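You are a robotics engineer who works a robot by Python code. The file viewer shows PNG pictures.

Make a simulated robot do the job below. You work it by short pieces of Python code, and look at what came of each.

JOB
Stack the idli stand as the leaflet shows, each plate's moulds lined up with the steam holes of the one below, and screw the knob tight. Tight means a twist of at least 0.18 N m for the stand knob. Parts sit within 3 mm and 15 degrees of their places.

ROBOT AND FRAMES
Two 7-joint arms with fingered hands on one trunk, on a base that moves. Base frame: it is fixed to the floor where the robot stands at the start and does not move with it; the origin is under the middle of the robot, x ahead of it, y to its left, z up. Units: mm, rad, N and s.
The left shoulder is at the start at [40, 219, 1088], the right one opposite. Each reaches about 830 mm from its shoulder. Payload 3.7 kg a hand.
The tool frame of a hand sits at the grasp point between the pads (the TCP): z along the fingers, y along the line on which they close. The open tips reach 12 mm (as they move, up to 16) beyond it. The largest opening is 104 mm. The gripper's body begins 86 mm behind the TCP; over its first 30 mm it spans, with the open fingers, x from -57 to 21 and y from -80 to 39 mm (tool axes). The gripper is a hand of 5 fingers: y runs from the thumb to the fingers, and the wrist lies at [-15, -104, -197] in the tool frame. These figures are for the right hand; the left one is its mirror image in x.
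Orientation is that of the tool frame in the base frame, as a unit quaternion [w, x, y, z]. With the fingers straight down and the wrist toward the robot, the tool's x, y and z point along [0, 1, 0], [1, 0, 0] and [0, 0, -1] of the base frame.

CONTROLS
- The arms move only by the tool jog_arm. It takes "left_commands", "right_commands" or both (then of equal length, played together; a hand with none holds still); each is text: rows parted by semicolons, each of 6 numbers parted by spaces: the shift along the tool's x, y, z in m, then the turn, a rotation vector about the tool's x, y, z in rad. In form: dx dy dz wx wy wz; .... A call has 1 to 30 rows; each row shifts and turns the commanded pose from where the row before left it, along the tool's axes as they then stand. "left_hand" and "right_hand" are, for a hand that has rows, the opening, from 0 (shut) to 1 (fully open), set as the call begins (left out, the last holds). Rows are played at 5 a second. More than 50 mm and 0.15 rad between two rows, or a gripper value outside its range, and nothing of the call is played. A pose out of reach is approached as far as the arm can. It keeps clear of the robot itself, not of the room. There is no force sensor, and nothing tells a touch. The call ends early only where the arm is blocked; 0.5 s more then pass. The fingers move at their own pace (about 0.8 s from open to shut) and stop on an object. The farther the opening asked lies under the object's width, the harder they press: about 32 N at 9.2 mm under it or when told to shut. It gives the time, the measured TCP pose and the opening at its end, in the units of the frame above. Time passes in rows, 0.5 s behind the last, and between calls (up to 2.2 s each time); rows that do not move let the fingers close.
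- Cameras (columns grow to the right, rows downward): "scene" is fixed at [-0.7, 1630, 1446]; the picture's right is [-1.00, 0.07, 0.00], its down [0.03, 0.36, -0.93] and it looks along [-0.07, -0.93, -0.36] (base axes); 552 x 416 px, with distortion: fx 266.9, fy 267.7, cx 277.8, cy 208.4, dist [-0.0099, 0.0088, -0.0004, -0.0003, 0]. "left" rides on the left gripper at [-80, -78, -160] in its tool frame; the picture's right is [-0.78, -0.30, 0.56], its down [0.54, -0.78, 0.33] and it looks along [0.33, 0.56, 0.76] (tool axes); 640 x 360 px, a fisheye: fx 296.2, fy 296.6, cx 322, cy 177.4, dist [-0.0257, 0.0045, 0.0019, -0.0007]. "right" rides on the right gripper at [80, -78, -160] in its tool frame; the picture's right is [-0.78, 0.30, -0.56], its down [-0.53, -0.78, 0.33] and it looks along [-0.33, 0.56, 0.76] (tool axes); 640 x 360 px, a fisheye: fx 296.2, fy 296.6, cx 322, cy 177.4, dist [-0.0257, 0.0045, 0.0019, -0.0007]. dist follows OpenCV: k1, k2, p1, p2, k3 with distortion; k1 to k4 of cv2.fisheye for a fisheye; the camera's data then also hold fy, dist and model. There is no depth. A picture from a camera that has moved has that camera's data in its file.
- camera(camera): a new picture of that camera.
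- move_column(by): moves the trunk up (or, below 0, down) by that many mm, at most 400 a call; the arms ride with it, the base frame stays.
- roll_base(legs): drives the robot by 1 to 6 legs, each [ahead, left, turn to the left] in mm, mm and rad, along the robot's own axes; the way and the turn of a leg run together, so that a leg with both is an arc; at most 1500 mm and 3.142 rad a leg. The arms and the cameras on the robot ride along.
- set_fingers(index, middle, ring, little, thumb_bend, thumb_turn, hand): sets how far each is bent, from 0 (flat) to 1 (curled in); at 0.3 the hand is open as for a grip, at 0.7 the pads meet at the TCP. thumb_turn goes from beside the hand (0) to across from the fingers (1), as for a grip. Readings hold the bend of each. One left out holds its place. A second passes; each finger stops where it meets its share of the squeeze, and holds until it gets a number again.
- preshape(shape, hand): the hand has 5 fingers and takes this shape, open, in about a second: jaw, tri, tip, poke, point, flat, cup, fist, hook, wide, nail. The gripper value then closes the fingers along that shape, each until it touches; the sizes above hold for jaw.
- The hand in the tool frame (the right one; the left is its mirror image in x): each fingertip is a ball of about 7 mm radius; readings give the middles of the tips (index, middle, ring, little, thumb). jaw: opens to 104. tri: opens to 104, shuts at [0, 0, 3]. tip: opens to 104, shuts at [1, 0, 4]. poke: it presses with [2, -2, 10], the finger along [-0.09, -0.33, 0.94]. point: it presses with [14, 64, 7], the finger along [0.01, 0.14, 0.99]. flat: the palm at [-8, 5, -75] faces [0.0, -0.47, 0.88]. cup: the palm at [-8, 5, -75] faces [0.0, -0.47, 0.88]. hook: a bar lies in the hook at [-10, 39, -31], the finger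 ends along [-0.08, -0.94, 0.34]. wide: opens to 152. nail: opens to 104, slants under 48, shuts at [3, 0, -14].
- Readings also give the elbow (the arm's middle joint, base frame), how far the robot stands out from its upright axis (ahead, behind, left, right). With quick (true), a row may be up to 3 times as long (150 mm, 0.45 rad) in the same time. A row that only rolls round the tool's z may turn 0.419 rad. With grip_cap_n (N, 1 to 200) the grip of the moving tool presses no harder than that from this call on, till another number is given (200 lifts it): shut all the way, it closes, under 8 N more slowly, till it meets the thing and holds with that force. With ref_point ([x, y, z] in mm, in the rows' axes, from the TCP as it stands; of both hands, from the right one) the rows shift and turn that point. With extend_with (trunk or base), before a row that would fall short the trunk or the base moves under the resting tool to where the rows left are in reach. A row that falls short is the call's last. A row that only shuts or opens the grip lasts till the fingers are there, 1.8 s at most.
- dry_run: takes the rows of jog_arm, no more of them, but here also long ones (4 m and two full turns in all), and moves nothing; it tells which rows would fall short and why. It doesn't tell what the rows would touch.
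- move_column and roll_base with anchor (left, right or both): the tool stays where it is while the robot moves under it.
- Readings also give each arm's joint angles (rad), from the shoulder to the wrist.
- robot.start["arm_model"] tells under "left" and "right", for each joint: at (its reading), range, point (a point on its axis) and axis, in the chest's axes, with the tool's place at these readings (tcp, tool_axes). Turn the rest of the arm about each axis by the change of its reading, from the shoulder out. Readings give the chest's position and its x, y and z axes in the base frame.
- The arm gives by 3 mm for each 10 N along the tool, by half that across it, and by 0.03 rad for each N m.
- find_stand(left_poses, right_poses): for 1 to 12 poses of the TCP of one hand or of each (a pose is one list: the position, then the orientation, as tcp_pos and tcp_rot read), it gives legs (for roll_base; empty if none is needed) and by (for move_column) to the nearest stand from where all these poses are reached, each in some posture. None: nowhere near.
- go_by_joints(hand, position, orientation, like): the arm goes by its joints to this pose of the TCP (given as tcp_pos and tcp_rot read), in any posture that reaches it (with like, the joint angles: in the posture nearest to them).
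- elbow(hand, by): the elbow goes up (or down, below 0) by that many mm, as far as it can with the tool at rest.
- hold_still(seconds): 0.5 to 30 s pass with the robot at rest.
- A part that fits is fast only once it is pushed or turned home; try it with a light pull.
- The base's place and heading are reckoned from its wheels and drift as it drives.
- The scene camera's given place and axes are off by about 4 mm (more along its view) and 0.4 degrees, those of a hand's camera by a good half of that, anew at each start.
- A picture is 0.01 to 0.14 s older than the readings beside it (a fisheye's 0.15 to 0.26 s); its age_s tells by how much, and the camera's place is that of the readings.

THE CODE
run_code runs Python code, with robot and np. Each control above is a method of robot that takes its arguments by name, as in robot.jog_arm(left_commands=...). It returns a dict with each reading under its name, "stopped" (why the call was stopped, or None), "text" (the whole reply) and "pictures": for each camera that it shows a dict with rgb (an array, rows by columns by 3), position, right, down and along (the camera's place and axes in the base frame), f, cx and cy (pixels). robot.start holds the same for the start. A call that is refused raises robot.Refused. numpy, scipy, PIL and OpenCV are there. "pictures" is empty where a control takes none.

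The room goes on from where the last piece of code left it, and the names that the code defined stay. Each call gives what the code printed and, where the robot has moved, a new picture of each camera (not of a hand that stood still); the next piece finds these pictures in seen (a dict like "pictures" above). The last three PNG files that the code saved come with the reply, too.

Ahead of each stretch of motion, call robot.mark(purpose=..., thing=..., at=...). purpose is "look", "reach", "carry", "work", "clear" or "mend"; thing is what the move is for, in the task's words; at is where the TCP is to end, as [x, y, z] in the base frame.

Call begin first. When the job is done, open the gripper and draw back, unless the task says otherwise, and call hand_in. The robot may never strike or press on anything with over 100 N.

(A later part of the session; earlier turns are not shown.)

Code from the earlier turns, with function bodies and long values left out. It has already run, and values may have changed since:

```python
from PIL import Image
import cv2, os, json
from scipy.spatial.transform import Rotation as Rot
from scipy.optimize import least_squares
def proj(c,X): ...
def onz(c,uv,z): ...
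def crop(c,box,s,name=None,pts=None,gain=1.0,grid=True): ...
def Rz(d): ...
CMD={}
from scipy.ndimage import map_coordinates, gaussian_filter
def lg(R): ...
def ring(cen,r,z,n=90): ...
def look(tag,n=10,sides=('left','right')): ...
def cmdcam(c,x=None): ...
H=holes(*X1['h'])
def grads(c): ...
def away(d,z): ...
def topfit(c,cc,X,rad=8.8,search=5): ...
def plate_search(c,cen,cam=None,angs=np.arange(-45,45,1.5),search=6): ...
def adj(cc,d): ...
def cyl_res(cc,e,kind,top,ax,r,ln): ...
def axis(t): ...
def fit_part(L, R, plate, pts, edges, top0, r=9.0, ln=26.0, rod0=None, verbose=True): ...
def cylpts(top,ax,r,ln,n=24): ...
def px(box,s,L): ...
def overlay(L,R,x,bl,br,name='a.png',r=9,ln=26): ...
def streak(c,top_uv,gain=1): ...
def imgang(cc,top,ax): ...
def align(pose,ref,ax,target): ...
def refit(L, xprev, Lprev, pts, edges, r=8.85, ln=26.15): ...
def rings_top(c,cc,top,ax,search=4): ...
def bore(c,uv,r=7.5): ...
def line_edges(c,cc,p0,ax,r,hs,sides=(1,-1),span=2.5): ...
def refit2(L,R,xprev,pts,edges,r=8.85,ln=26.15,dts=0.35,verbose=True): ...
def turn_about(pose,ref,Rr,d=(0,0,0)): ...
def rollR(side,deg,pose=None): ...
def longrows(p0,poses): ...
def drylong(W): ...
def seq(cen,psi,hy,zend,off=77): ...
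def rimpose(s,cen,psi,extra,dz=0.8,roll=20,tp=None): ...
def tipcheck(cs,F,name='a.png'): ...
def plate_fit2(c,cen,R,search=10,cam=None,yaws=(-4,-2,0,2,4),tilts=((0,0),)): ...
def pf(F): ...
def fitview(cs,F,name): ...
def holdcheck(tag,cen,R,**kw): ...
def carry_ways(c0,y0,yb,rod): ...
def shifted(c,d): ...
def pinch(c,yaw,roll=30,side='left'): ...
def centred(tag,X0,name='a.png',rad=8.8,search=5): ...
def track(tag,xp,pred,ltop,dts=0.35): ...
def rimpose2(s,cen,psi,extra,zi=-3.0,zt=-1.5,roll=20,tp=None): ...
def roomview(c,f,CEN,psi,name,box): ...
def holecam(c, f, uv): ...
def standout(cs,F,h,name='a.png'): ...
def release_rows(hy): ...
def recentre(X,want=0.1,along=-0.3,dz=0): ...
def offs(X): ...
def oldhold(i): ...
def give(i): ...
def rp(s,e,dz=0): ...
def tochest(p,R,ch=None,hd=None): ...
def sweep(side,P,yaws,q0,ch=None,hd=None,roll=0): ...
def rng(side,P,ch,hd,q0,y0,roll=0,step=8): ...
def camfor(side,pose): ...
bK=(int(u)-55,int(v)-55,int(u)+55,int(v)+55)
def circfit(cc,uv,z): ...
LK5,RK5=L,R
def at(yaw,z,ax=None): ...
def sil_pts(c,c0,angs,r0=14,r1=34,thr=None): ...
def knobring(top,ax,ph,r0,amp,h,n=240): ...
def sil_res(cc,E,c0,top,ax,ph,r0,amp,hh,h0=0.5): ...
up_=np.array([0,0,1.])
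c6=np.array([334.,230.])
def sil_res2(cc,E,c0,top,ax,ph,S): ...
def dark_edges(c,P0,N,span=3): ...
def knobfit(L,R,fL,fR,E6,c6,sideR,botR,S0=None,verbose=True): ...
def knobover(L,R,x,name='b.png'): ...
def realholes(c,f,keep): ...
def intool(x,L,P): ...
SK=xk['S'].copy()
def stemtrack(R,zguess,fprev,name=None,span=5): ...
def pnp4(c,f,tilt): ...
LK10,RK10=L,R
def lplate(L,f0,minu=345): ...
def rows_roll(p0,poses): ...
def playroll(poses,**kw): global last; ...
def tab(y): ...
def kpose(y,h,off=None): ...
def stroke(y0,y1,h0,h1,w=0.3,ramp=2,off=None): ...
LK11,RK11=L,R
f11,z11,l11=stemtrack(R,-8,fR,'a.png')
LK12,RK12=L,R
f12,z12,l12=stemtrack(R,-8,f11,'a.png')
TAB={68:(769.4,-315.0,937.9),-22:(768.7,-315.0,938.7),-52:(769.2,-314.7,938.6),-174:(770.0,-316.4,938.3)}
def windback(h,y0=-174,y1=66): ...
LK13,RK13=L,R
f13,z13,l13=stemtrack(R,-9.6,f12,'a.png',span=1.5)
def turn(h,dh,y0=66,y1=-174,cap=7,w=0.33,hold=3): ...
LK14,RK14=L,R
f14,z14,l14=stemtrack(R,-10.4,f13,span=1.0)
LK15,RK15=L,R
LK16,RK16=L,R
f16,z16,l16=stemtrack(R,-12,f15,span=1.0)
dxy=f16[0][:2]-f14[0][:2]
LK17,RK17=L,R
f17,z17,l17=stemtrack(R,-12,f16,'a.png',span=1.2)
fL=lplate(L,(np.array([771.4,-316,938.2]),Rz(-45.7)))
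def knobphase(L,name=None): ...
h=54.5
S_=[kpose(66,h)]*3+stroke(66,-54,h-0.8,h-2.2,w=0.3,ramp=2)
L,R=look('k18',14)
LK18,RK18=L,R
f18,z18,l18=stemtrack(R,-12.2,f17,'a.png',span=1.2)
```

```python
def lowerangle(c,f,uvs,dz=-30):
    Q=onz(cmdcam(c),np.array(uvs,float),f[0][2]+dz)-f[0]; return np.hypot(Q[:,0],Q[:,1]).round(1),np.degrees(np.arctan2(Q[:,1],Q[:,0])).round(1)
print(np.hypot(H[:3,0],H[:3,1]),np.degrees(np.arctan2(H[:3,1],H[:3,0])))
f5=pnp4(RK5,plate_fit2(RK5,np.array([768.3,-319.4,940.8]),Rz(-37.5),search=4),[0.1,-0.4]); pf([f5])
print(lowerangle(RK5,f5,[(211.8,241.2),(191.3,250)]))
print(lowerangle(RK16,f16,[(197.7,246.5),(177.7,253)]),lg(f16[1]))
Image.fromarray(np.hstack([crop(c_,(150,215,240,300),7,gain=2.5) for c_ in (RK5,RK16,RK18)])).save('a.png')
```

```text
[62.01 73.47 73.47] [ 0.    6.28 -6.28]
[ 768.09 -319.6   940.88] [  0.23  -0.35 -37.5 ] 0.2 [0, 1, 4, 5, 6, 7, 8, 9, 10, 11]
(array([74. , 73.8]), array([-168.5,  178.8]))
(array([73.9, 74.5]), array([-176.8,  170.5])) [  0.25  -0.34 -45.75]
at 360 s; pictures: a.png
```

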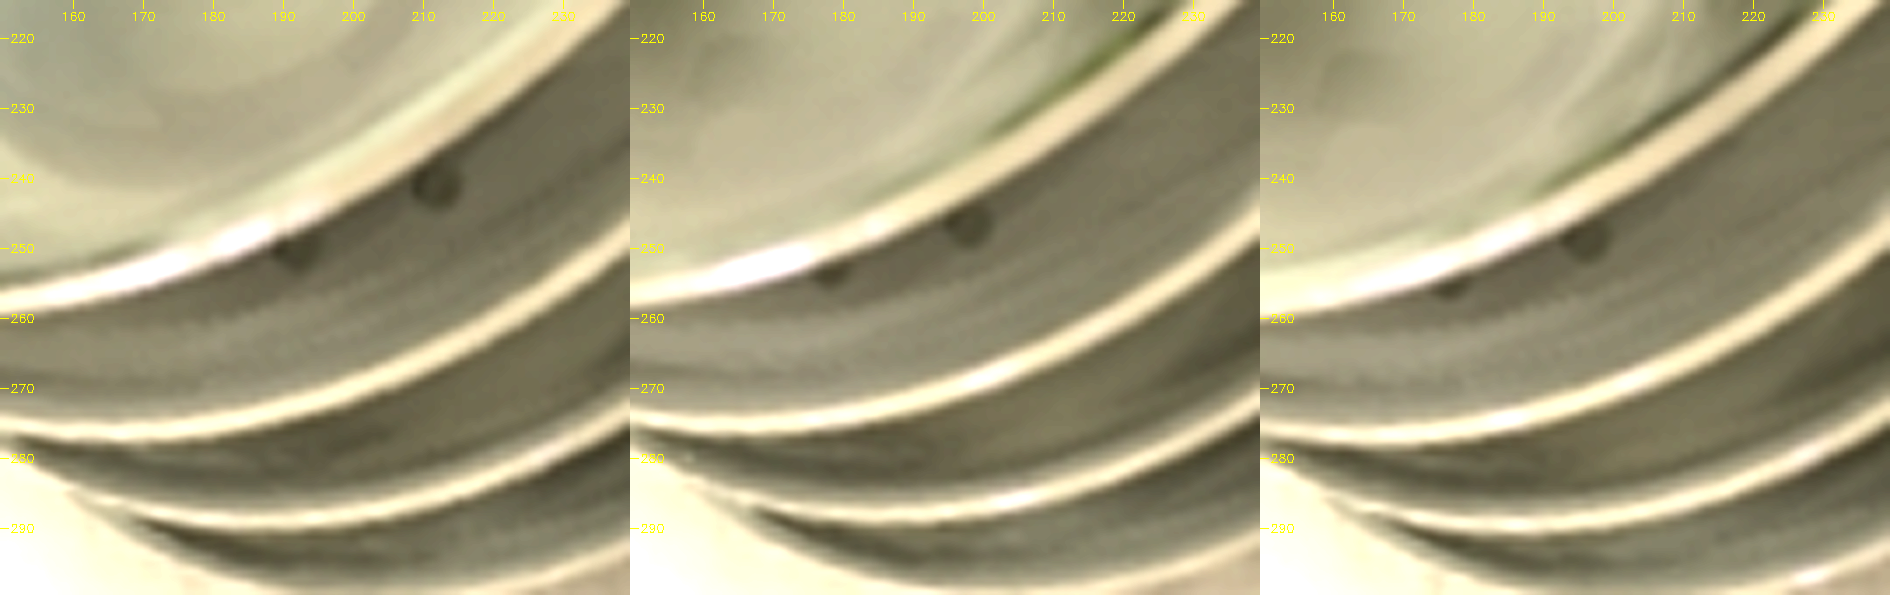

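```python
LOG=[]
def state(tag,n=6):
    global fprev
    L,R=look(tag,n); f=pnp4(R,plate_fit2(R,fprev[0],fprev[1],search=5,yaws=(0,-4,-8,-14,-20,-26)),[0.1,-0.4]); fprev=f
    ph=knobphase(L); y=np.degrees(np.arctan2(CMD['left'][1][1,1],CMD['left'][1][0,1]))
    LOG.append(dict(tag=tag,L=L,R=R,f=f,ph=ph,y=y,ang=lg(f[1])[2])); print(tag,'hand %.0f stand %.2f'%(y,lg(f[1])[2]),f[0],len(f[3])); return LOG[-1]
fprev=f18; ang0=lg(f18[1])[2]; ph0=25.8; y=-54; h=CMD['left'][0][2]-tab(-54)[2]
for i in range(4):
    y1=y-30; r=playroll(stroke(y,y1,h,h-0.2,w=0.27,ramp=1)); y=y1; h-=0.2
    s_=state('t%d'%len(LOG)); dph=(s_['ph']-ph0+18)%36-18
    if ang0-s_['ang']>2.5 or abs(dph)>5: print('seat?',ang0-s_['ang'],dph); break
    ang0=s_['ang']; ph0=s_['ph']
Image.fromarray(np.hstack([crop(q['R'],(132,108,172,142),12,gain=1.6) for q in LOG[-4:]])).save('c.png')
```

```text
left cmd [ 771.39 -316.57  990.42] read-cmd [-2.29 -2.43  4.08] w 22.4 q [1.894, 0.997, -2.093, 1.702, 1.51, -0.672, 0.319]
clock 362.7 chest [258.6, 14.8, 1217.7]
knob in hand [0.36 0.18] phase 26.0 cost 1.44
t0 hand -84 stand -46.56 [ 768.17 -318.45  940.61] 11
left cmd [ 771.42 -317.07  990.15] read-cmd [-2.92 -2.13  4.25] w 22.4 q [1.7, 0.979, -1.84, 1.461, 2.04, -0.86, -0.66]
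clock 365.9 chest [259.2, 15.6, 1216.7]
knob in hand [ 0.11 -0.07] phase 27.9 cost 1.51
t1 hand -114 stand -46.71 [ 768.11 -318.59  940.33] 11
left cmd [ 771.43 -317.47  989.87] read-cmd [-3.43 -1.43  4.43] w 22.3 q [1.595, 0.831, -1.71, 1.141, 2.264, -1.243, -1.318]
clock 369.1 chest [258.7, 14.4, 1218.2]
knob in hand [ 0.37 -0.13] phase 27.5 cost 1.64
t2 hand -144 stand -47.00 [ 768.37 -318.08  940.92] 12
left cmd [ 771.47 -317.78  989.6 ] read-cmd [-2.47 -1.92  4.2 ] w 21.6 q [1.553, 0.595, -1.646, 0.75, 2.248, -1.674, -1.845]
clock 372.2 chest [258.7, 14.2, 1218.1]
knob in hand [0.69 0.52] phase 28.5 cost 1.94
t3 hand -174 stand -48.30 [ 769.94 -318.72  940.83] 10
at 372 s; pictures: scene, left, c.png
```

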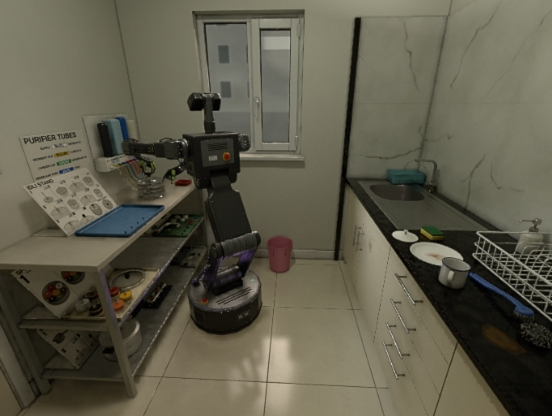

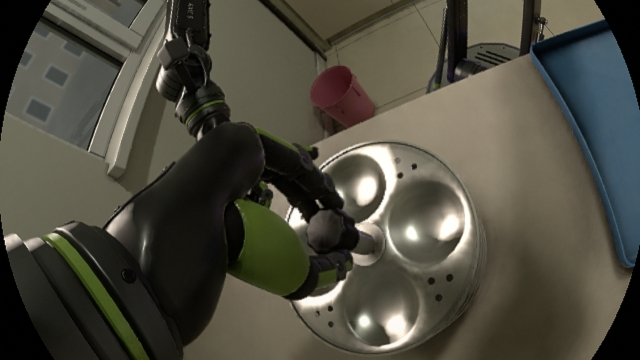

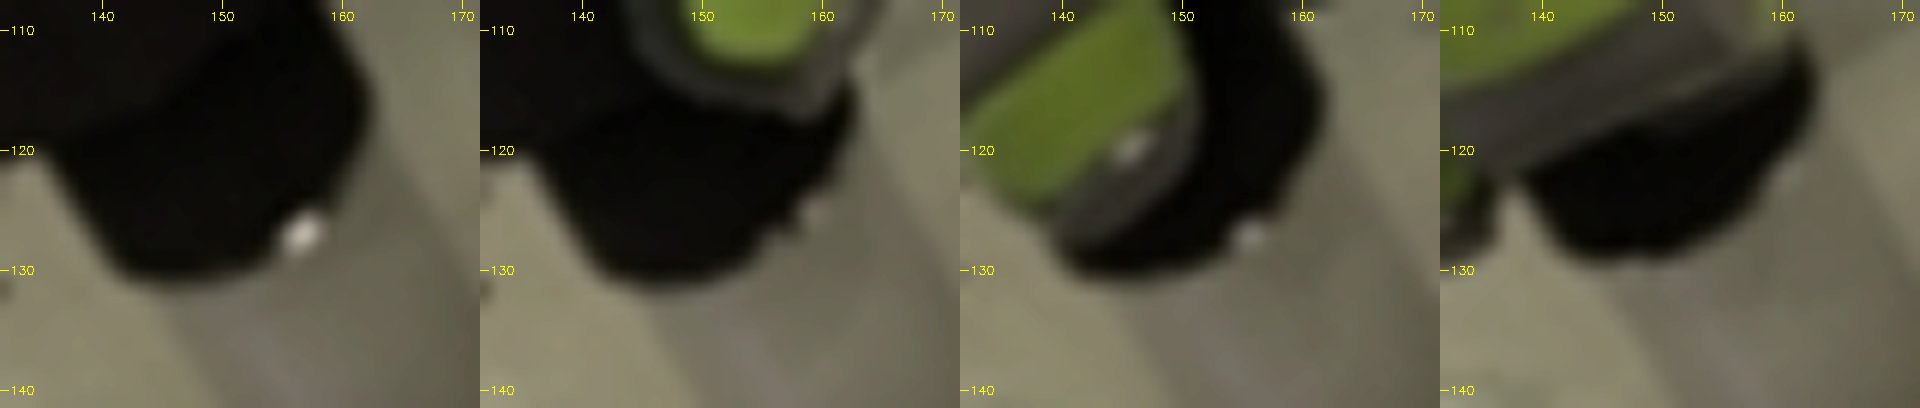

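```python
for k in TAB: TAB[k]=(TAB[k][0]+0.9,TAB[k][1]-0.1,TAB[k][2])
r=windback(53.8,y0=-174,y1=44.5)
s_=state('w1',14); L,R=s_['L'],s_['R']
f,z,l=stemtrack(R,-12.5,fprev,'a.png',span=1.2)
fL=lplate(L,(np.array([772,-316,938.]),Rz(-48.3))); pf([fL]); print(tab(44.5))
knobphase(L,'b.png')
```

```text
left cmd [ 771.94 -315.9   991.71] read-cmd [-3.44 -2.3   2.59] w 43.5 q [1.742, 0.447, -1.955, 1.246, 1.456, -1.862, 2.538]
clock 378.9 chest [258.8, 14.0, 1214.2]
knob in hand [-0.98  0.47] phase 24.7 cost 1.81
w1 hand 44 stand -48.25 [ 769.87 -318.37  941.12] 10
plate [ 769.87 -318.37  941.12] [  0.26  -0.33 -48.25] 10 stem bottom - tip -12.20 lateral 0.00 score 30.8
[ 773.26 -315.77  936.91] [  0.02   0.46 -48.3 ] 0.37 [0, 1, 2, 5, 9, 10, 11]
[ 771.87 -316.25  937.91]
knob in hand [-0.98  0.47] phase 24.7 cost 1.81
at 380 s; pictures: scene, left, a.png, b.png
```

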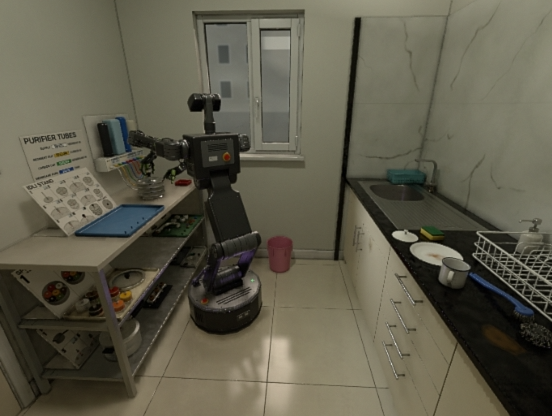

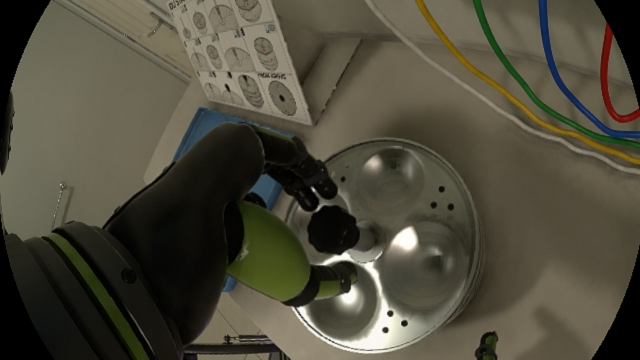

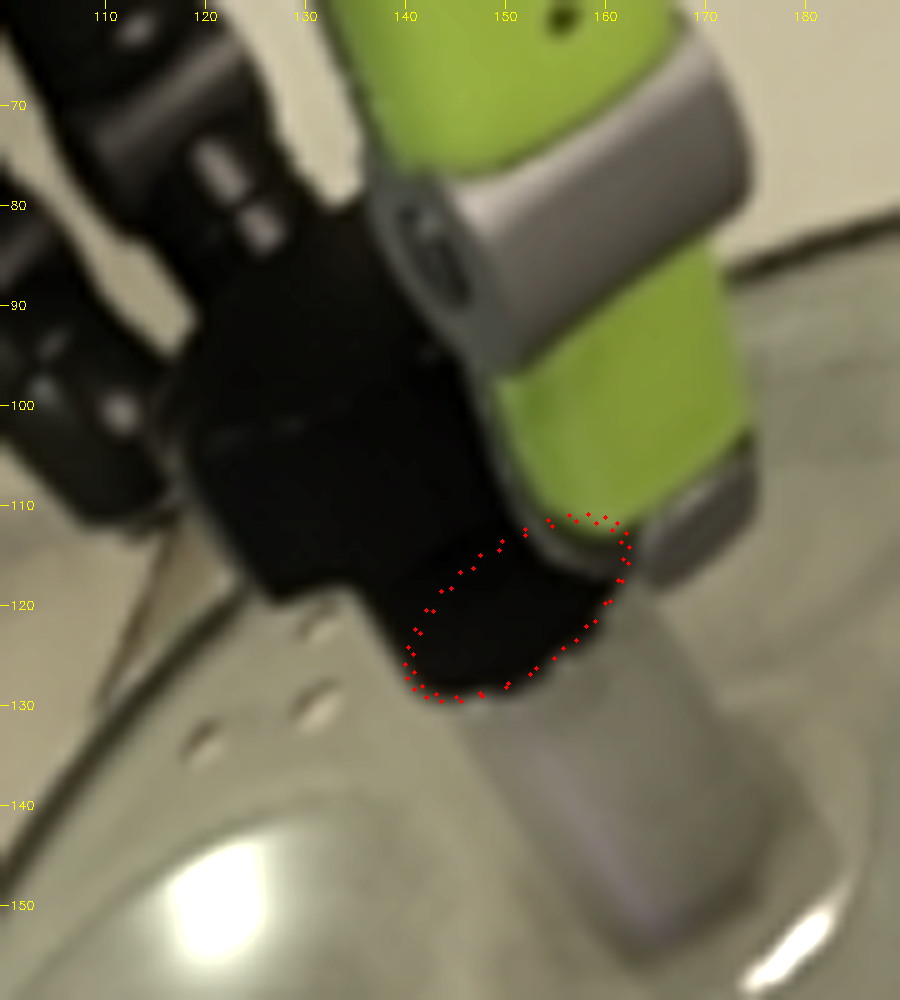

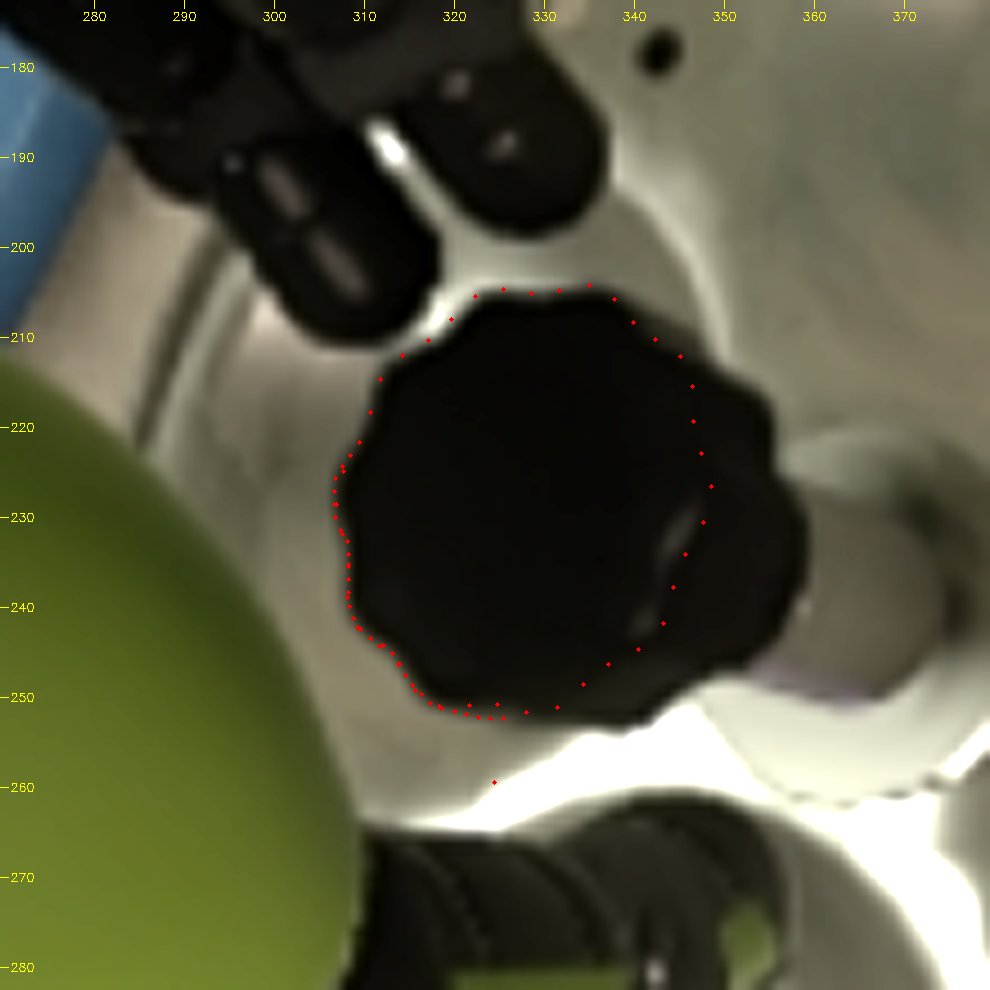

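```python
for k in TAB: TAB[k]=(TAB[k][0]+1.1,TAB[k][1]+0.2,TAB[k][2])
y=44.5; h=53.7; ang0=s_['ang']; ph0=s_['ph']
for i in range(6):
    y1=y-26
    if i==0: r=playroll([kpose(y,h)]*3+stroke(y,y1,h-1.5,h-2.5,w=0.24,ramp=1),left_hand=0.0,grip_cap_n=14); h-=2.5
    else: r=playroll(stroke(y,y1,h,h-0.15,w=0.24,ramp=1)); h-=0.15
    y=y1
    s_=state('u%d'%len(LOG)); dph=(s_['ph']-ph0+18)%36-18
    if ang0-s_['ang']>2.5 or abs(dph)>4.5: print('seat?',ang0-s_['ang'],dph); break
    ang0=s_['ang']; ph0=s_['ph']
Image.fromarray(np.hstack([crop(q['R'],(132,108,172,142),12,gain=1.6) for q in LOG[-4:]])).save('c.png')
knobphase(s_['L'],'b.png')
```

```text
left cmd [ 772.99 -315.77  989.34] read-cmd [-2.89 -2.13  3.76] w 22.7 q [1.808, 0.559, -2.007, 1.508, 1.29, -1.689, 2.274]
clock 383.1 chest [257.9, 14.4, 1213.9]
knob in hand [-0.13  1.21] phase 34.0 cost 4.22
u5 hand 18 stand -48.30 [ 770.29 -318.39  940.94] 10
seat? 0.05243210212578475 9.236168097781224
knob in hand [-0.13  1.21] phase 34.0 cost 4.22
at 383 s; pictures: scene, left, c.png, b.png
```

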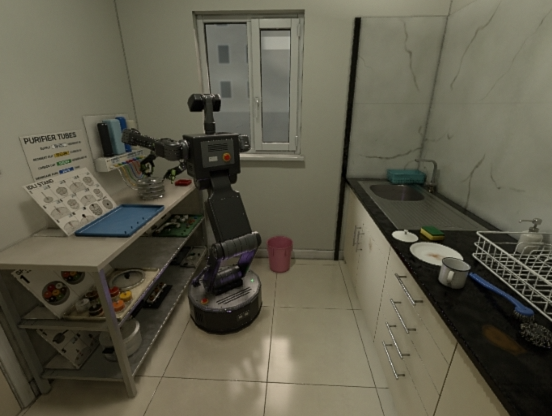

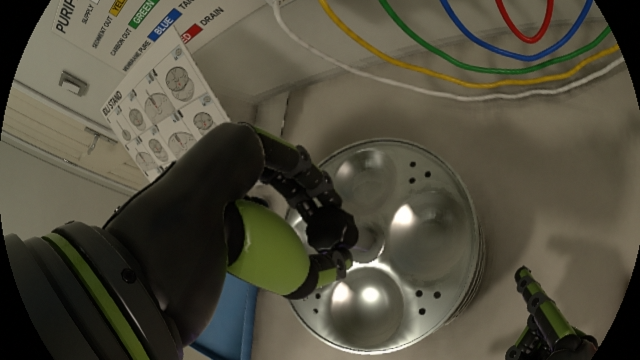

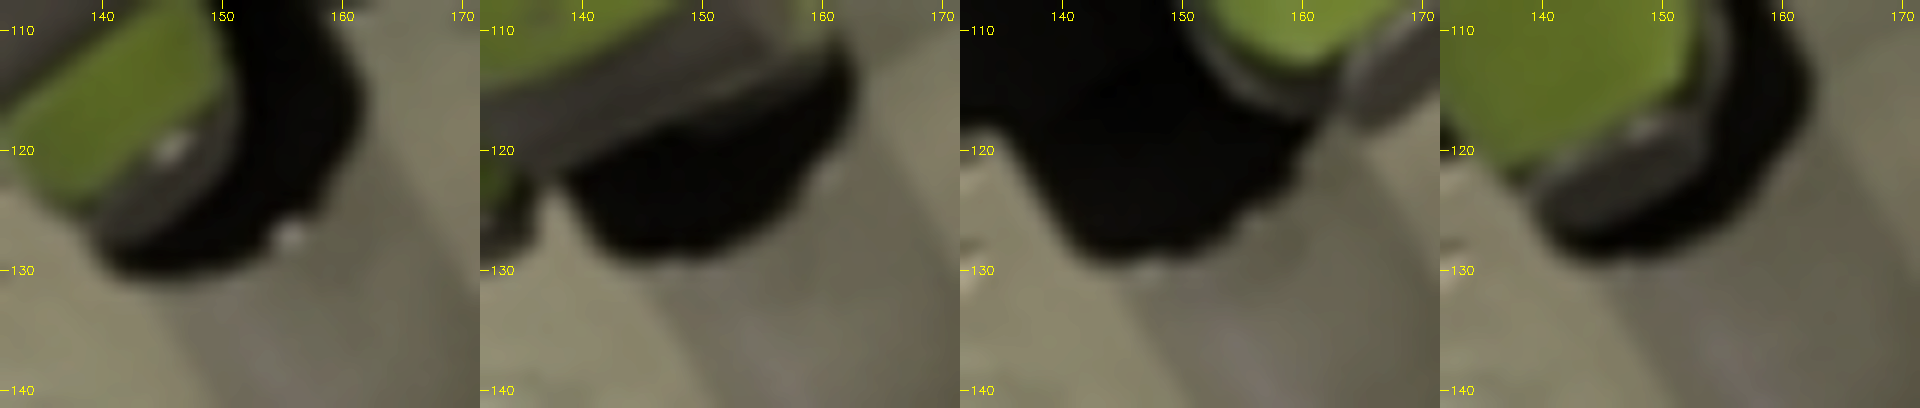

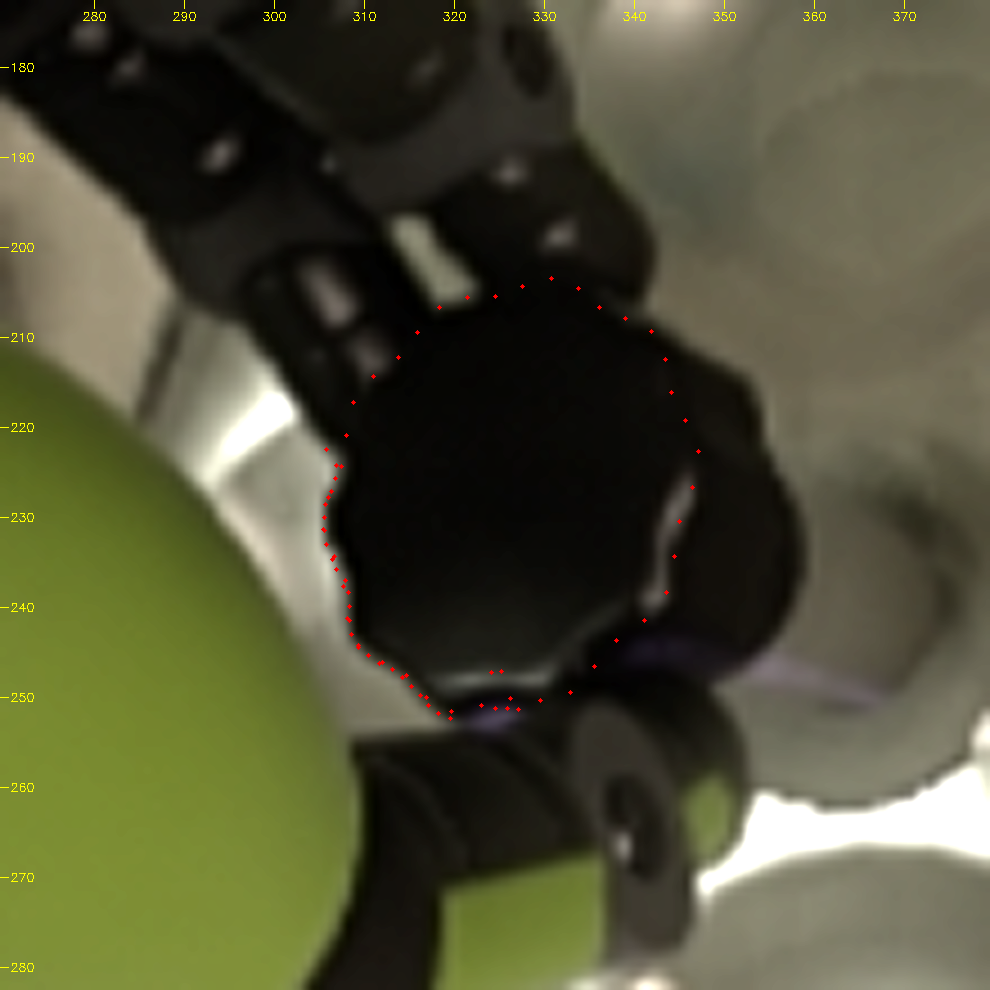

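```python
ang0=s_['ang']; ph0=s_['ph']
for i in range(5):
    y1=y-26
    r=playroll(stroke(y,y1,h,h-0.15,w=0.24,ramp=1)); h-=0.15; y=y1
    s_=state('u%d'%len(LOG)); dph=(s_['ph']-ph0+18)%36-18
    if ang0-s_['ang']>2.5 or abs(dph)>4.5: print('seat?',ang0-s_['ang'],dph); break
    ang0=s_['ang']; ph0=s_['ph']
Image.fromarray(np.hstack([crop(q['L'],(295,190,370,275),6,gain=1.6) for q in LOG[-4:]])).save('c.png')
```

```text
left cmd [ 772.89 -315.89  989.42] read-cmd [-1.99 -0.11  2.98] w 22.1 q [1.838, 0.696, -2.035, 1.705, 1.112, -1.473, 1.965]
clock 386.3 chest [259.2, 15.1, 1217.9]
knob in hand [0.42 0.9 ] phase 28.2 cost 2.09
u6 hand -7 stand -48.65 [ 770.2  -318.19  941.15] 9
seat? 0.34725538203296225 -5.762425171315435
at 387 s; pictures: scene, left, c.png
```

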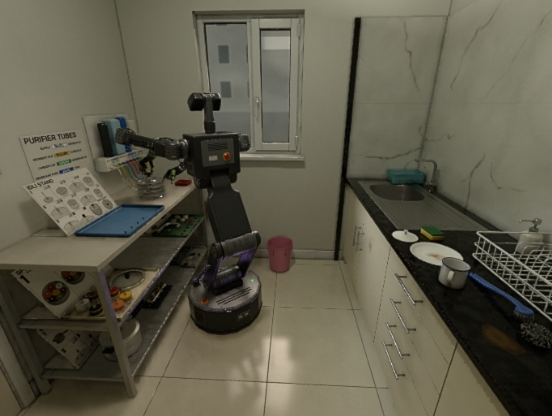

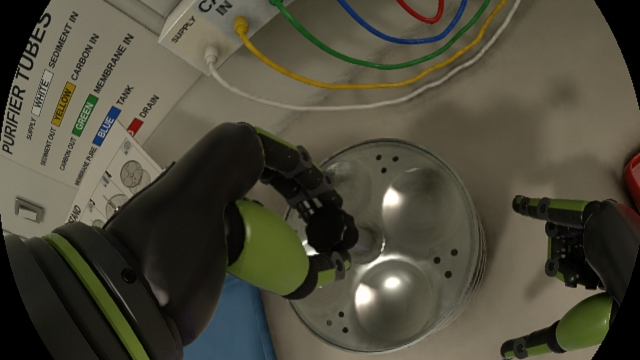

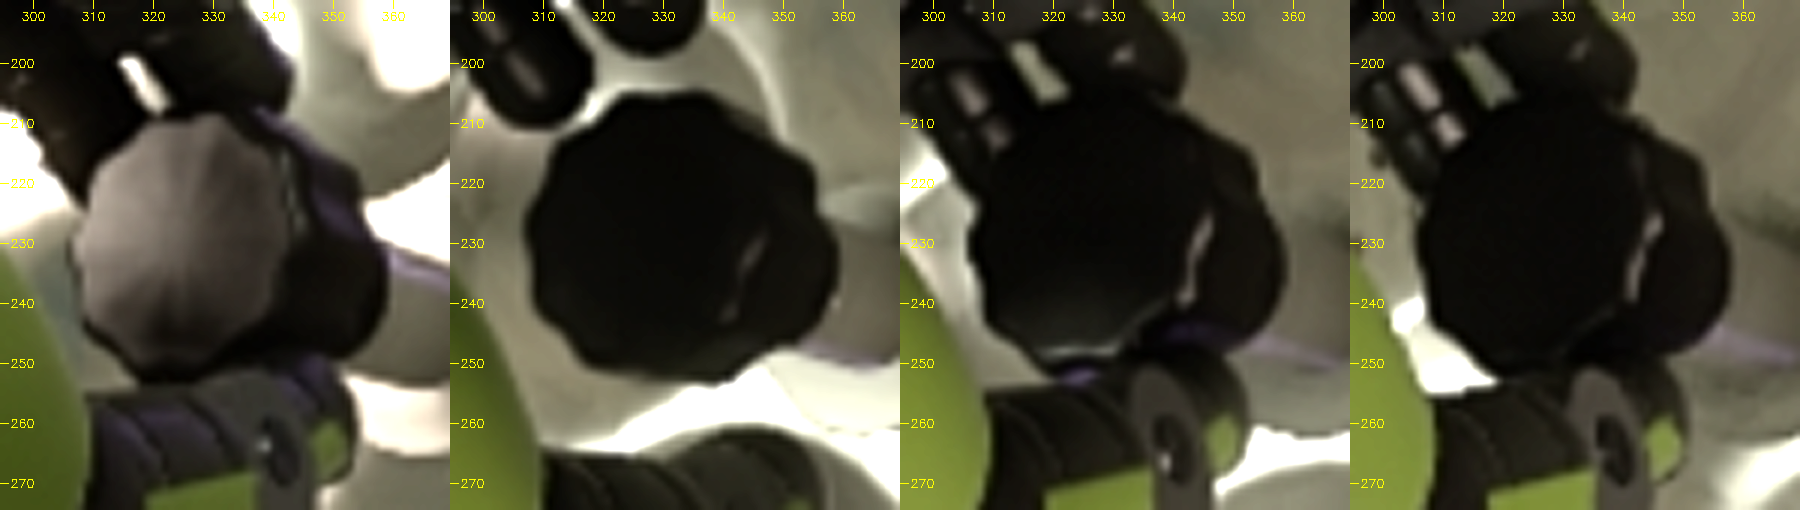

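```python
ang0=s_['ang']; ph0=30.
for i in range(5):
    y1=y-26
    r=playroll(stroke(y,y1,h,h-0.15,w=0.24,ramp=1)); h-=0.15; y=y1
    s_=state('u%d'%len(LOG)); dph=(s_['ph']-ph0+18)%36-18
    if ang0-s_['ang']>2.5 or abs(dph)>6: print('seat?',ang0-s_['ang'],dph); break
    ang0=s_['ang']
Image.fromarray(np.hstack([crop(q['L'],(295,190,370,275),6,gain=1.6) for q in LOG[-4:]])).save('c.png')
Image.fromarray(np.hstack([crop(q['R'],(105,65,180,150),6,gain=2.0) for q in LOG[-4:]])).save('b.png')
```

```text
left cmd [ 773.   -315.93  989.36] read-cmd [-1.7  -0.47  2.84] w 23.3 q [1.876, 0.836, -2.063, 1.81, 1.026, -1.201, 1.581]
clock 389.5 chest [259.7, 15.4, 1217.0]
knob in hand [0.1  1.02] phase 30.2 cost 1.64
u7 hand -34 stand -49.10 [ 769.79 -318.83  940.73] 9
left cmd [ 773.32 -316.01  989.13] read-cmd [-1.52 -2.19  3.47] w 23.3 q [1.894, 0.96, -2.084, 1.806, 1.115, -0.878, 1.056]
clock 392.6 chest [260.1, 14.6, 1216.3]
knob in hand [-0.26  0.81] phase 31.4 cost 1.44
u8 hand -60 stand -49.14 [ 769.69 -318.86  941.01] 11
left cmd [ 773.39 -316.5   988.92] read-cmd [-2.69 -1.9   2.68] w 23.2 q [1.857, 1.012, -2.046, 1.686, 1.539, -0.681, 0.248]
clock 395.7 chest [259.7, 14.6, 1216.4]
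knob in hand [-0.01  1.03] phase 27.9 cost 1.28
u9 hand -86 stand -49.18 [ 769.9  -318.89  940.71] 10
left cmd [ 773.42 -316.93  988.7 ] read-cmd [-2.82 -1.77  2.8 ] w 23.5 q [1.737, 0.984, -1.892, 1.48, 2.032, -0.824, -0.611]
clock 398.7 chest [259.2, 13.2, 1215.0]
knob in hand [-0.47  0.96] phase 31.5 cost 1.04
u10 hand -112 stand -49.40 [ 769.43 -318.02  941.  ] 11
left cmd [ 773.42 -317.29  988.49] read-cmd [-3.82 -0.11  3.01] w 22.5 q [1.637, 0.866, -1.768, 1.208, 2.264, -1.15, -1.211]
clock 402.3 chest [258.2, 15.7, 1214.7]
knob in hand [0.21 0.89] phase 30.6 cost 1.50
u11 hand -138 stand -49.91 [ 769.94 -317.48  940.75] 11
at 403 s; pictures: scene, left, c.png, b.png
```

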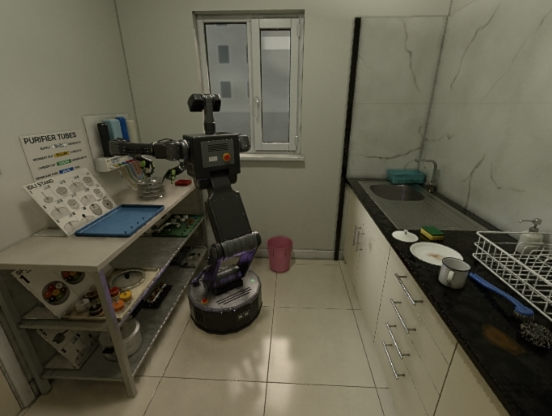

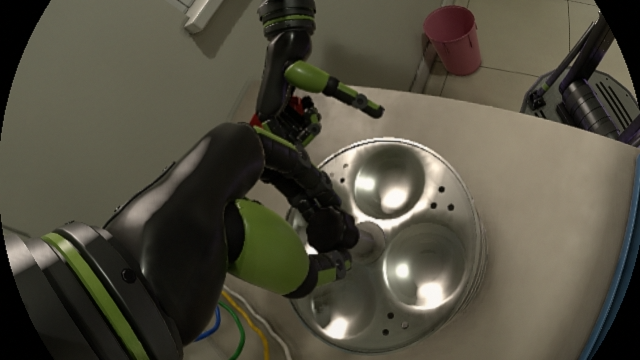

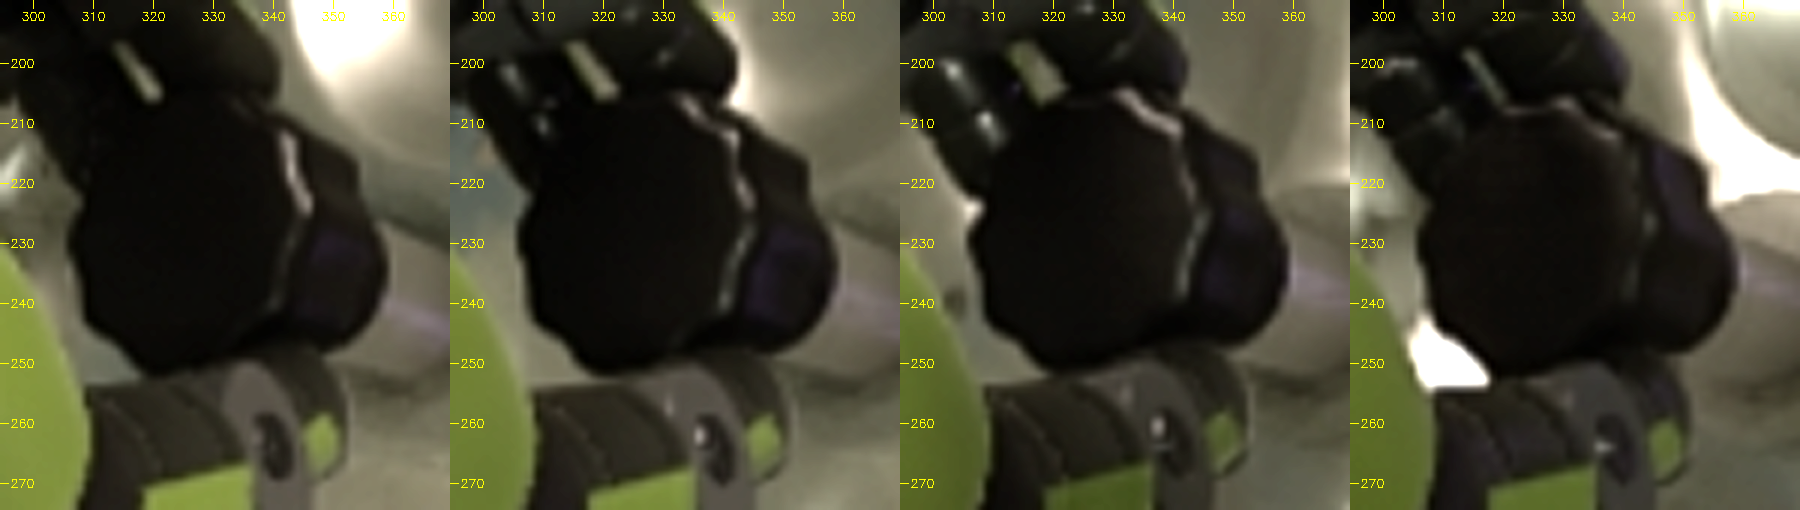

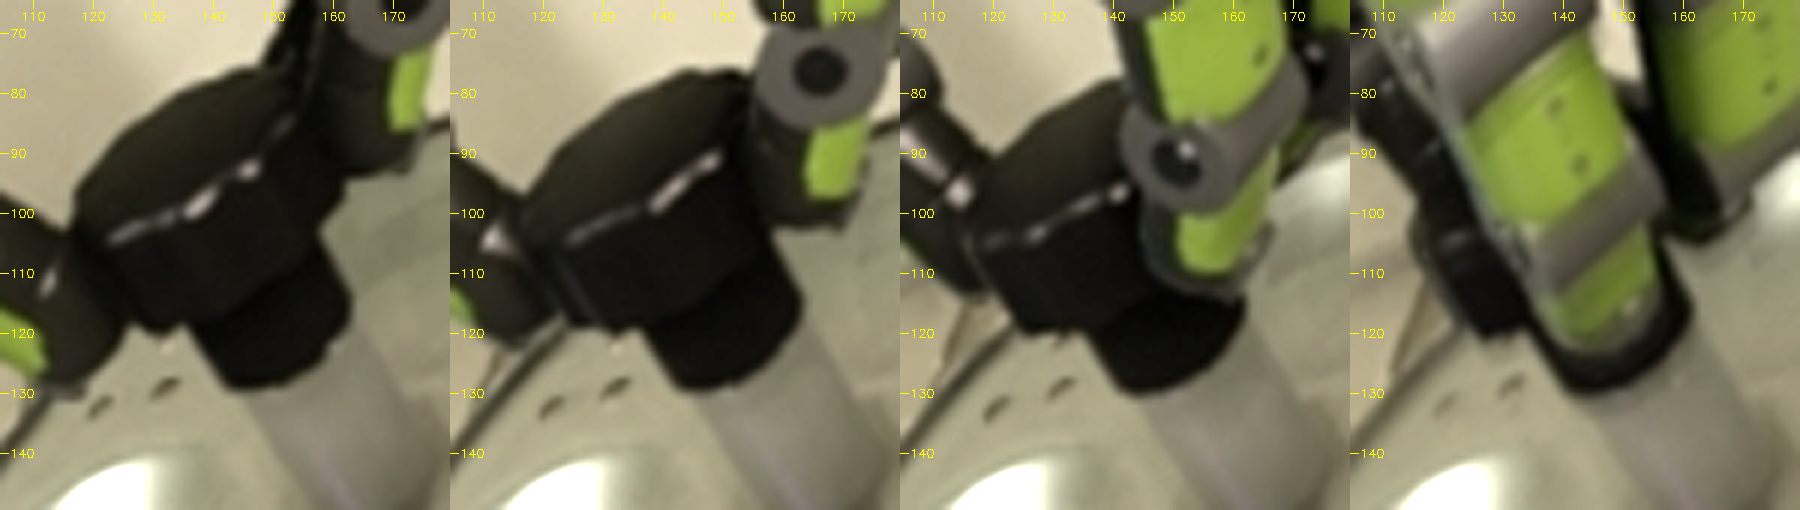

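```python
SEQ=[(0,RK10),(120,RK11),(242,RK12),(242,RK13),(476,RK14),(476,RK15),(705,RK16),(705,RK17),(825,RK18)]+[(825+30*(i+1),LOG[i]['R']) for i in range(4)]+[(943,LOG[4]['R'])]+[(938+26*(i+1),LOG[5+i]['R']) for i in range(7)]
ref=RK17; ccr=cmdcam(ref); fr=f17
mask=np.zeros((360,640),np.uint8)
for rr,z in ((90,3.),(90,-27.)):
    U=proj(ccr,ring(fr[0],rr,fr[0][2]+z,720))
    for u,v in U:
        if z<0 and (v-250)+(u-200)*0.6<0: continue
        if 85<u<195 and v<150: continue
        cv2.circle(mask,(int(round(u)),int(round(v))),5,255,-1)
def gimg(c):
    g=np.log(c['rgb'].astype(np.float32).mean(2)+15); return (gaussian_filter(g,0.8)-gaussian_filter(g,3)).astype(np.float32)
g0=gimg(ref); ys,xs=np.nonzero(mask); hub=proj(ccr,fr[0]+[0,0,28])[0]
def alignto(c):
    g=gimg(c); X_=np.c_[xs-hub[0],ys-hub[1]]/100
    def f(x): 
        D=x[:2]+X_*x[2]+np.c_[-X_[:,1],X_[:,0]]*x[3]
        return map_coordinates(g,[ys+D[:,1],xs+D[:,0]],order=1)-g0[ys,xs]
    best=min((least_squares(f,[a,b,0,0],loss='soft_l1',f_scale=0.03,diff_step=None,x_scale=1) for a,b in ((0,0),(-1.5,1.5),(1,1))),key=lambda o:o.cost); return best.x
rod=fr[0]+[0,0,40.5]; d=rod-ccr['position']; d[2]=0; d/=np.linalg.norm(d); lat=np.cross([0,0,1.],d)
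def stemz(c,sft):
    g=gaussian_filter(c['rgb'].astype(float).mean(2),0.4); out=[]
    for t in np.radians([-12,0,12,24,36,48]):
        zs=np.arange(-6,-16,-0.05); P_=rod+(-np.cos(t)*d+np.sin(t)*lat)*9.6+np.outer(zs,[0,0,1.]); U=proj(ccr,P_)+sft
        pr=map_coordinates(g,[U[:,1],U[:,0]],order=3); lo=np.percentile(pr[:100],20); j=int(np.argmin(pr[:130])); i=j+np.argmax(pr[j:]>lo+12); out.append(zs[i])
    return np.array(out)
for a_,c_ in SEQ:
    x_=alignto(c_); zz=stemz(c_,x_[:2]); print(a_,x_.round(2),zz.round(1),'med %.2f'%np.median(zz))
```

```text
0 [0.77 0.18 0.17 0.24] [-8.4 -9.6 -9.7 -9.1 -8.7 -8.3] med -8.92
120 [1.81 0.85 0.98 0.04] [-10.1 -10.3  -9.7  -9.3  -9.   -8.9] med -9.50
242 [-1.54  2.81  0.74 -1.09] [ -9.7  -9.8 -10.1 -10.4  -9.5  -9.2] med -9.75
242 [-1.74  2.77  0.75 -1.11] [ -9.9  -9.7 -10.1 -10.1  -9.6  -9.1] med -9.80
476 [-0.69  2.2   0.92 -0.58] [-10.7 -10.9 -11.  -10.6 -10.3 -10. ] med -10.65
476 [-0.89  2.23  0.82 -0.68] [-10.8 -11.  -11.1 -10.7 -10.5 -10.2] med -10.75
705 [0.64 0.   0.12 0.19] [-11.1 -11.8 -11.5 -11.3 -11.  -10.8] med -11.22
705 [0. 0. 0. 0.] [-11.  -11.4 -11.6 -10.9 -10.8 -10.7] med -11.00
825 [ 0.07  1.05  0.49 -0.37] [-11.3 -11.4 -11.8 -11.7 -11.6 -11.4] med -11.55
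855 [ 0.06  1.18  0.41 -0.29] [-11.3 -11.5 -12.6 -12.1 -11.8 -11.5] med -11.67
885 [ 0.18  1.36  0.5  -0.33] [-12.  -11.8 -12.6 -12.4 -11.9 -11.5] med -12.00
915 [-0.65  0.99  0.3  -0.56] [-11.8 -11.5 -12.3 -12.  -11.7 -11.5] med -11.77
945 [ 0.16 -0.53 -0.25  0.13] [-12.1 -12.4 -12.3 -12.3 -11.5 -11.4] med -12.22
943 [-0.36 -0.37 -0.36 -0.08] [-12.2 -11.9 -12.3 -12.1 -11.4 -11.4] med -12.05
964 [-0.25 -0.55 -0.54  0.07] [-12.2 -12.5 -12.2 -12.2 -11.6 -11.6] med -12.22
990 [-0.57 -0.54 -0.48 -0.13] [-12.1 -12.  -12.3 -12.3 -11.6 -11.5] med -12.05
1016 [ 0.32 -0.26 -0.26  0.11] [-12.6 -12.7 -12.5 -12.2 -11.9 -11.5] med -12.37
1042 [ 0.2  -0.42 -0.18  0.03] [-12.8 -12.6 -12.5 -12.2 -11.9 -11.6] med -12.35
1068 [ 0.39 -0.39 -0.25  0.12] [-12.4 -12.5 -12.5 -12.1 -12.  -11.7] med -12.27
1094 [-0.83  0.09 -0.08 -0.37] [-12.5 -12.4 -12.3 -12.2 -11.9 -11.8] med -12.27
1120 [-1.32  0.48 -0.31 -0.59] [-12.4 -12.3 -12.4 -12.  -11.8 -11.6] med -12.20
at 403 s; pictures: none, as the robot has not moved
```

```python
def visible_fit(L,f0):
    f=plate_fit2(L,f0[0]+[2.5,2,-3],f0[1],search=5,yaws=(0,))
    def keep(v): return (v[0]>345 and not (v[0]<360 and 190<v[1]<290)) or v[1]>305
    g=realholes(L,f,keep); return pnp4(L,g,[0.2,0.3])
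def lagof(L,R,f):
    g=visible_fit(L,f); y=np.degrees(np.arctan2(L['cmd'][1][1,1],L['cmd'][1][0,1])); rd=np.degrees(Rot.from_matrix(L['Rt']@L['cmd'][1].T).as_rotvec())
    print(L['tag'],'hand %.0f'%y,'right-left angle %.2f'%(lg(f[1])[2]-lg(g[1])[2]),'read',rd,'n',len(g[3]),'e %.2f'%g[2],'dz %.1f'%(g[0][2]-f[0][2]),'dxy',(g[0]-f[0])[:2])
for L_,R_,f_ in ((LK11,RK11,f11),(LK12,RK12,f12),(LK13,RK13,f13),(LK14,RK14,f14),(LK16,RK16,f16),(LK17,RK17,f17),(LK18,RK18,f18)): lagof(L_,R_,f_)
for q in LOG: lagof(q['L'],q['R'],q['f'])
```

```text
k11 hand -52 right-left angle -0.14 read [-0.32 -0.47 -0.19] n 4 e 0.04 dz -3.1 dxy [2.36 2.83]
k12 hand -174 right-left angle -0.17 read [-0.32 -0.02 -0.16] n 9 e 0.16 dz -3.5 dxy [3.22 0.99]
k13 hand 66 right-left angle -0.26 read [-0.25 -0.06 -0.13] n 8 e 0.10 dz -3.1 dxy [2.58 2.52]
k14 hand -174 right-left angle 0.44 read [-0.57  0.05 -0.16] n 8 e 0.09 dz -2.6 dxy [3.12 2.18]
k16 hand -174 right-left angle -0.15 read [-0.88 -0.29  0.  ] n 9 e 0.21 dz -3.5 dxy [1.52 2.35]
k17 hand 66 right-left angle 0.04 read [-0.14 -0.09  0.1 ] n 8 e 0.08 dz -3.7 dxy [2.   2.55]
k18 hand -54 right-left angle 0.11 read [-0.37 -0.72 -0.25] n 6 e 0.07 dz -4.2 dxy [2.95 3.39]
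t0 hand -84 right-left angle 0.09 read [-0.34 -0.13  0.07] n 9 e 0.05 dz -4.3 dxy [3.37 2.7 ]
t1 hand -114 right-left angle 0.29 read [-0.36 -0.04  0.23] n 7 e 0.16 dz -4.2 dxy [3.81 2.75]
t2 hand -144 right-left angle 0.59 read [-0.61  0.06  0.25] n 5 e 0.04 dz -4.5 dxy [4.46 2.02]
t3 hand -174 right-left angle 0.37 read [-0.49  0.14  0.08] n 9 e 0.19 dz -5.1 dxy [3.28 2.02]
w1 hand 44 right-left angle 0.08 read [-0.3  -0.12 -0.04] n 7 e 0.39 dz -4.2 dxy [3.4 2.6]
u5 hand 18 right-left angle 0.12 read [-0.36 -0.31  0.14] n 7 e 0.10 dz -4.6 dxy [3.37 2.09]
u6 hand -7 right-left angle 0.08 read [-0.26 -0.23 -0.04] n 9 e 0.09 dz -4.5 dxy [2.88 2.11]
u7 hand -34 right-left angle 0.04 read [-0.05 -0.16  0.12] n 8 e 0.12 dz -4.2 dxy [3.07 2.3 ]
u8 hand -60 right-left angle 0.53 read [-0.58 -0.04 -0.01] n 5 e 0.05 dz -4.8 dxy [3.04 2.91]
u9 hand -86 right-left angle 0.54 read [-0.57 -0.02 -0.14] n 9 e 0.09 dz -4.5 dxy [2.91 2.64]
u10 hand -112 right-left angle 0.67 read [-0.4  -0.27  0.18] n 8 e 0.12 dz -4.9 dxy [3.02 1.75]
u11 hand -138 right-left angle -0.17 read [-0.45 -0.18 -0.04] n 5 e 0.05 dz -5.0 dxy [3.58 1.15]
at 403 s; pictures: none, as the robot has not moved
```

```python
def topz(c,sft):
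    g=gaussian_filter(c['rgb'].astype(float).mean(2),0.4); out=[]
    for t in np.radians(np.arange(-18,37,4.5)):
        zs=np.arange(25,10,-0.05); P_=rod+(np.cos(t)*d+np.sin(t)*lat)*15.6+np.outer(zs,[0,0,1.]); U=proj(ccr,P_)+sft
        pr=map_coordinates(g,[U[:,1],U[:,0]],order=3); out.append(zs[np.gradient(pr).argmin()])
    return np.array(out)
def stemz2(c,sft):
    g=gaussian_filter(c['rgb'].astype(float).mean(2),0.4); out=[]
    for t in np.radians([-12,0,12,24,36,48]):
        zs=np.arange(-6,-16,-0.05); P_=rod+(-np.cos(t)*d+np.sin(t)*lat)*9.6+np.outer(zs,[0,0,1.]); U=proj(ccr,P_)+sft
        pr=map_coordinates(g,[U[:,1],U[:,0]],order=3); out.append(zs[np.gradient(pr).argmax()])
    return np.array(out)
for k in (1,3,5,7,8,9,10,16,17,18,19):
    a_,c_=SEQ[k]; x_=alignto(c_); tp_=proj(ccr,rod+[0,0,17])[0]-hub
    zz=topz(c_,x_[:2]+(tp_*x_[2]+np.array([-tp_[1],tp_[0]])*x_[3])/100); print(a_,zz.round(1),'mean %.2f'%np.median(zz),'stem',np.median(stemz2(c_,x_[:2])).round(2))
```

```text
120 [19.4 19.5 19.4 19.2 19.1 19.2 19.3 19.4 19.4 19.4 19.1 18.9 18.9] mean 19.30 stem -10.7
242 [18.8 18.6 18.8 18.9 19.  19.  18.9 18.7 18.6 18.6 18.6 19.1 22.7] mean 18.85 stem -11.9
476 [18.2 18.2 18.1 18.1 17.9 17.9 17.9 18.1 18.2 18.1 18.  17.9 21.8] mean 18.15 stem -11.82
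705 [16.9 17.1 17.2 17.3 17.3 17.2 17.  16.9 16.9 17.1 17.3 17.6 21.5] mean 17.20 stem -11.72
825 [16.8 17.  17.  16.8 16.6 16.5 16.7 16.8 16.8 16.9 16.7 16.5 16.4] mean 16.80 stem -12.05
855 [16.3 16.6 16.8 16.8 16.6 16.5 16.5 16.5 16.6 16.7 16.8 16.6 16.4] mean 16.65 stem -12.42
885 [16.3 16.5 16.6 16.7 16.7 16.6 16.5 16.4 16.3 16.4 16.7 16.9 19.6] mean 16.60 stem -12.65
1016 [16.  15.9 15.9 15.9 15.9 16.1 16.2 16.1 15.9 15.7 15.7 15.8 15.9] mean 15.95 stem -12.97
1042 [16.  16.2 16.1 15.9 15.8 15.8 15.9 16.1 16.1 16.  15.8 15.7 15.6] mean 15.95 stem -12.95
1068 [15.7 15.9 16.1 16.1 15.9 15.7 15.7 15.8 15.8 15.9 16.  15.9 15.6] mean 15.90 stem -12.75
1094 [15.9 15.8 15.7 15.8 16.  16.1 16.  15.7 15.6 15.7 15.8 16.1 18.4] mean 15.85 stem -12.72
at 403 s; pictures: none, as the robot has not moved
```

```python
y1=(y+30.5-27)%36; y1+=36*((46-y1)//36); print(y1)
for k in TAB: TAB[k]=(TAB[k][0]-0.1,TAB[k][1]+0.7,TAB[k][2])
r=windback(53.2,y0=y,y1=y1); y=y1
s_=state('w2',12); L,R=s_['L'],s_['R']
knobphase(L,'b.png'); lagof(L,R,s_['f']); print(tab(y),visible_fit(L,s_['f'])[0])
```

```text
46.0
left cmd [ 772.94 -315.    991.1 ] read-cmd [-1.44 -2.6   2.1 ] w 43.3 q [1.735, 0.445, -1.957, 1.229, 1.464, -1.862, 2.55]
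clock 408.9 chest [257.5, 13.6, 1219.8]
knob in hand [ 0.73 -0.85] phase 25.8 cost 1.72
w2 hand 46 stand -49.88 [ 769.49 -317.18  941.1 ] 11
knob in hand [ 0.73 -0.85] phase 25.8 cost 1.72
w2 hand 46 right-left angle -0.08 read [-0.47  0.07 -0.05] n 6 e 0.06 dz -4.5 dxy [2.9  2.72]
[ 772.88 -315.35  937.9 ] [ 772.39 -314.45  936.56]
at 410 s; pictures: scene, left, b.png
```

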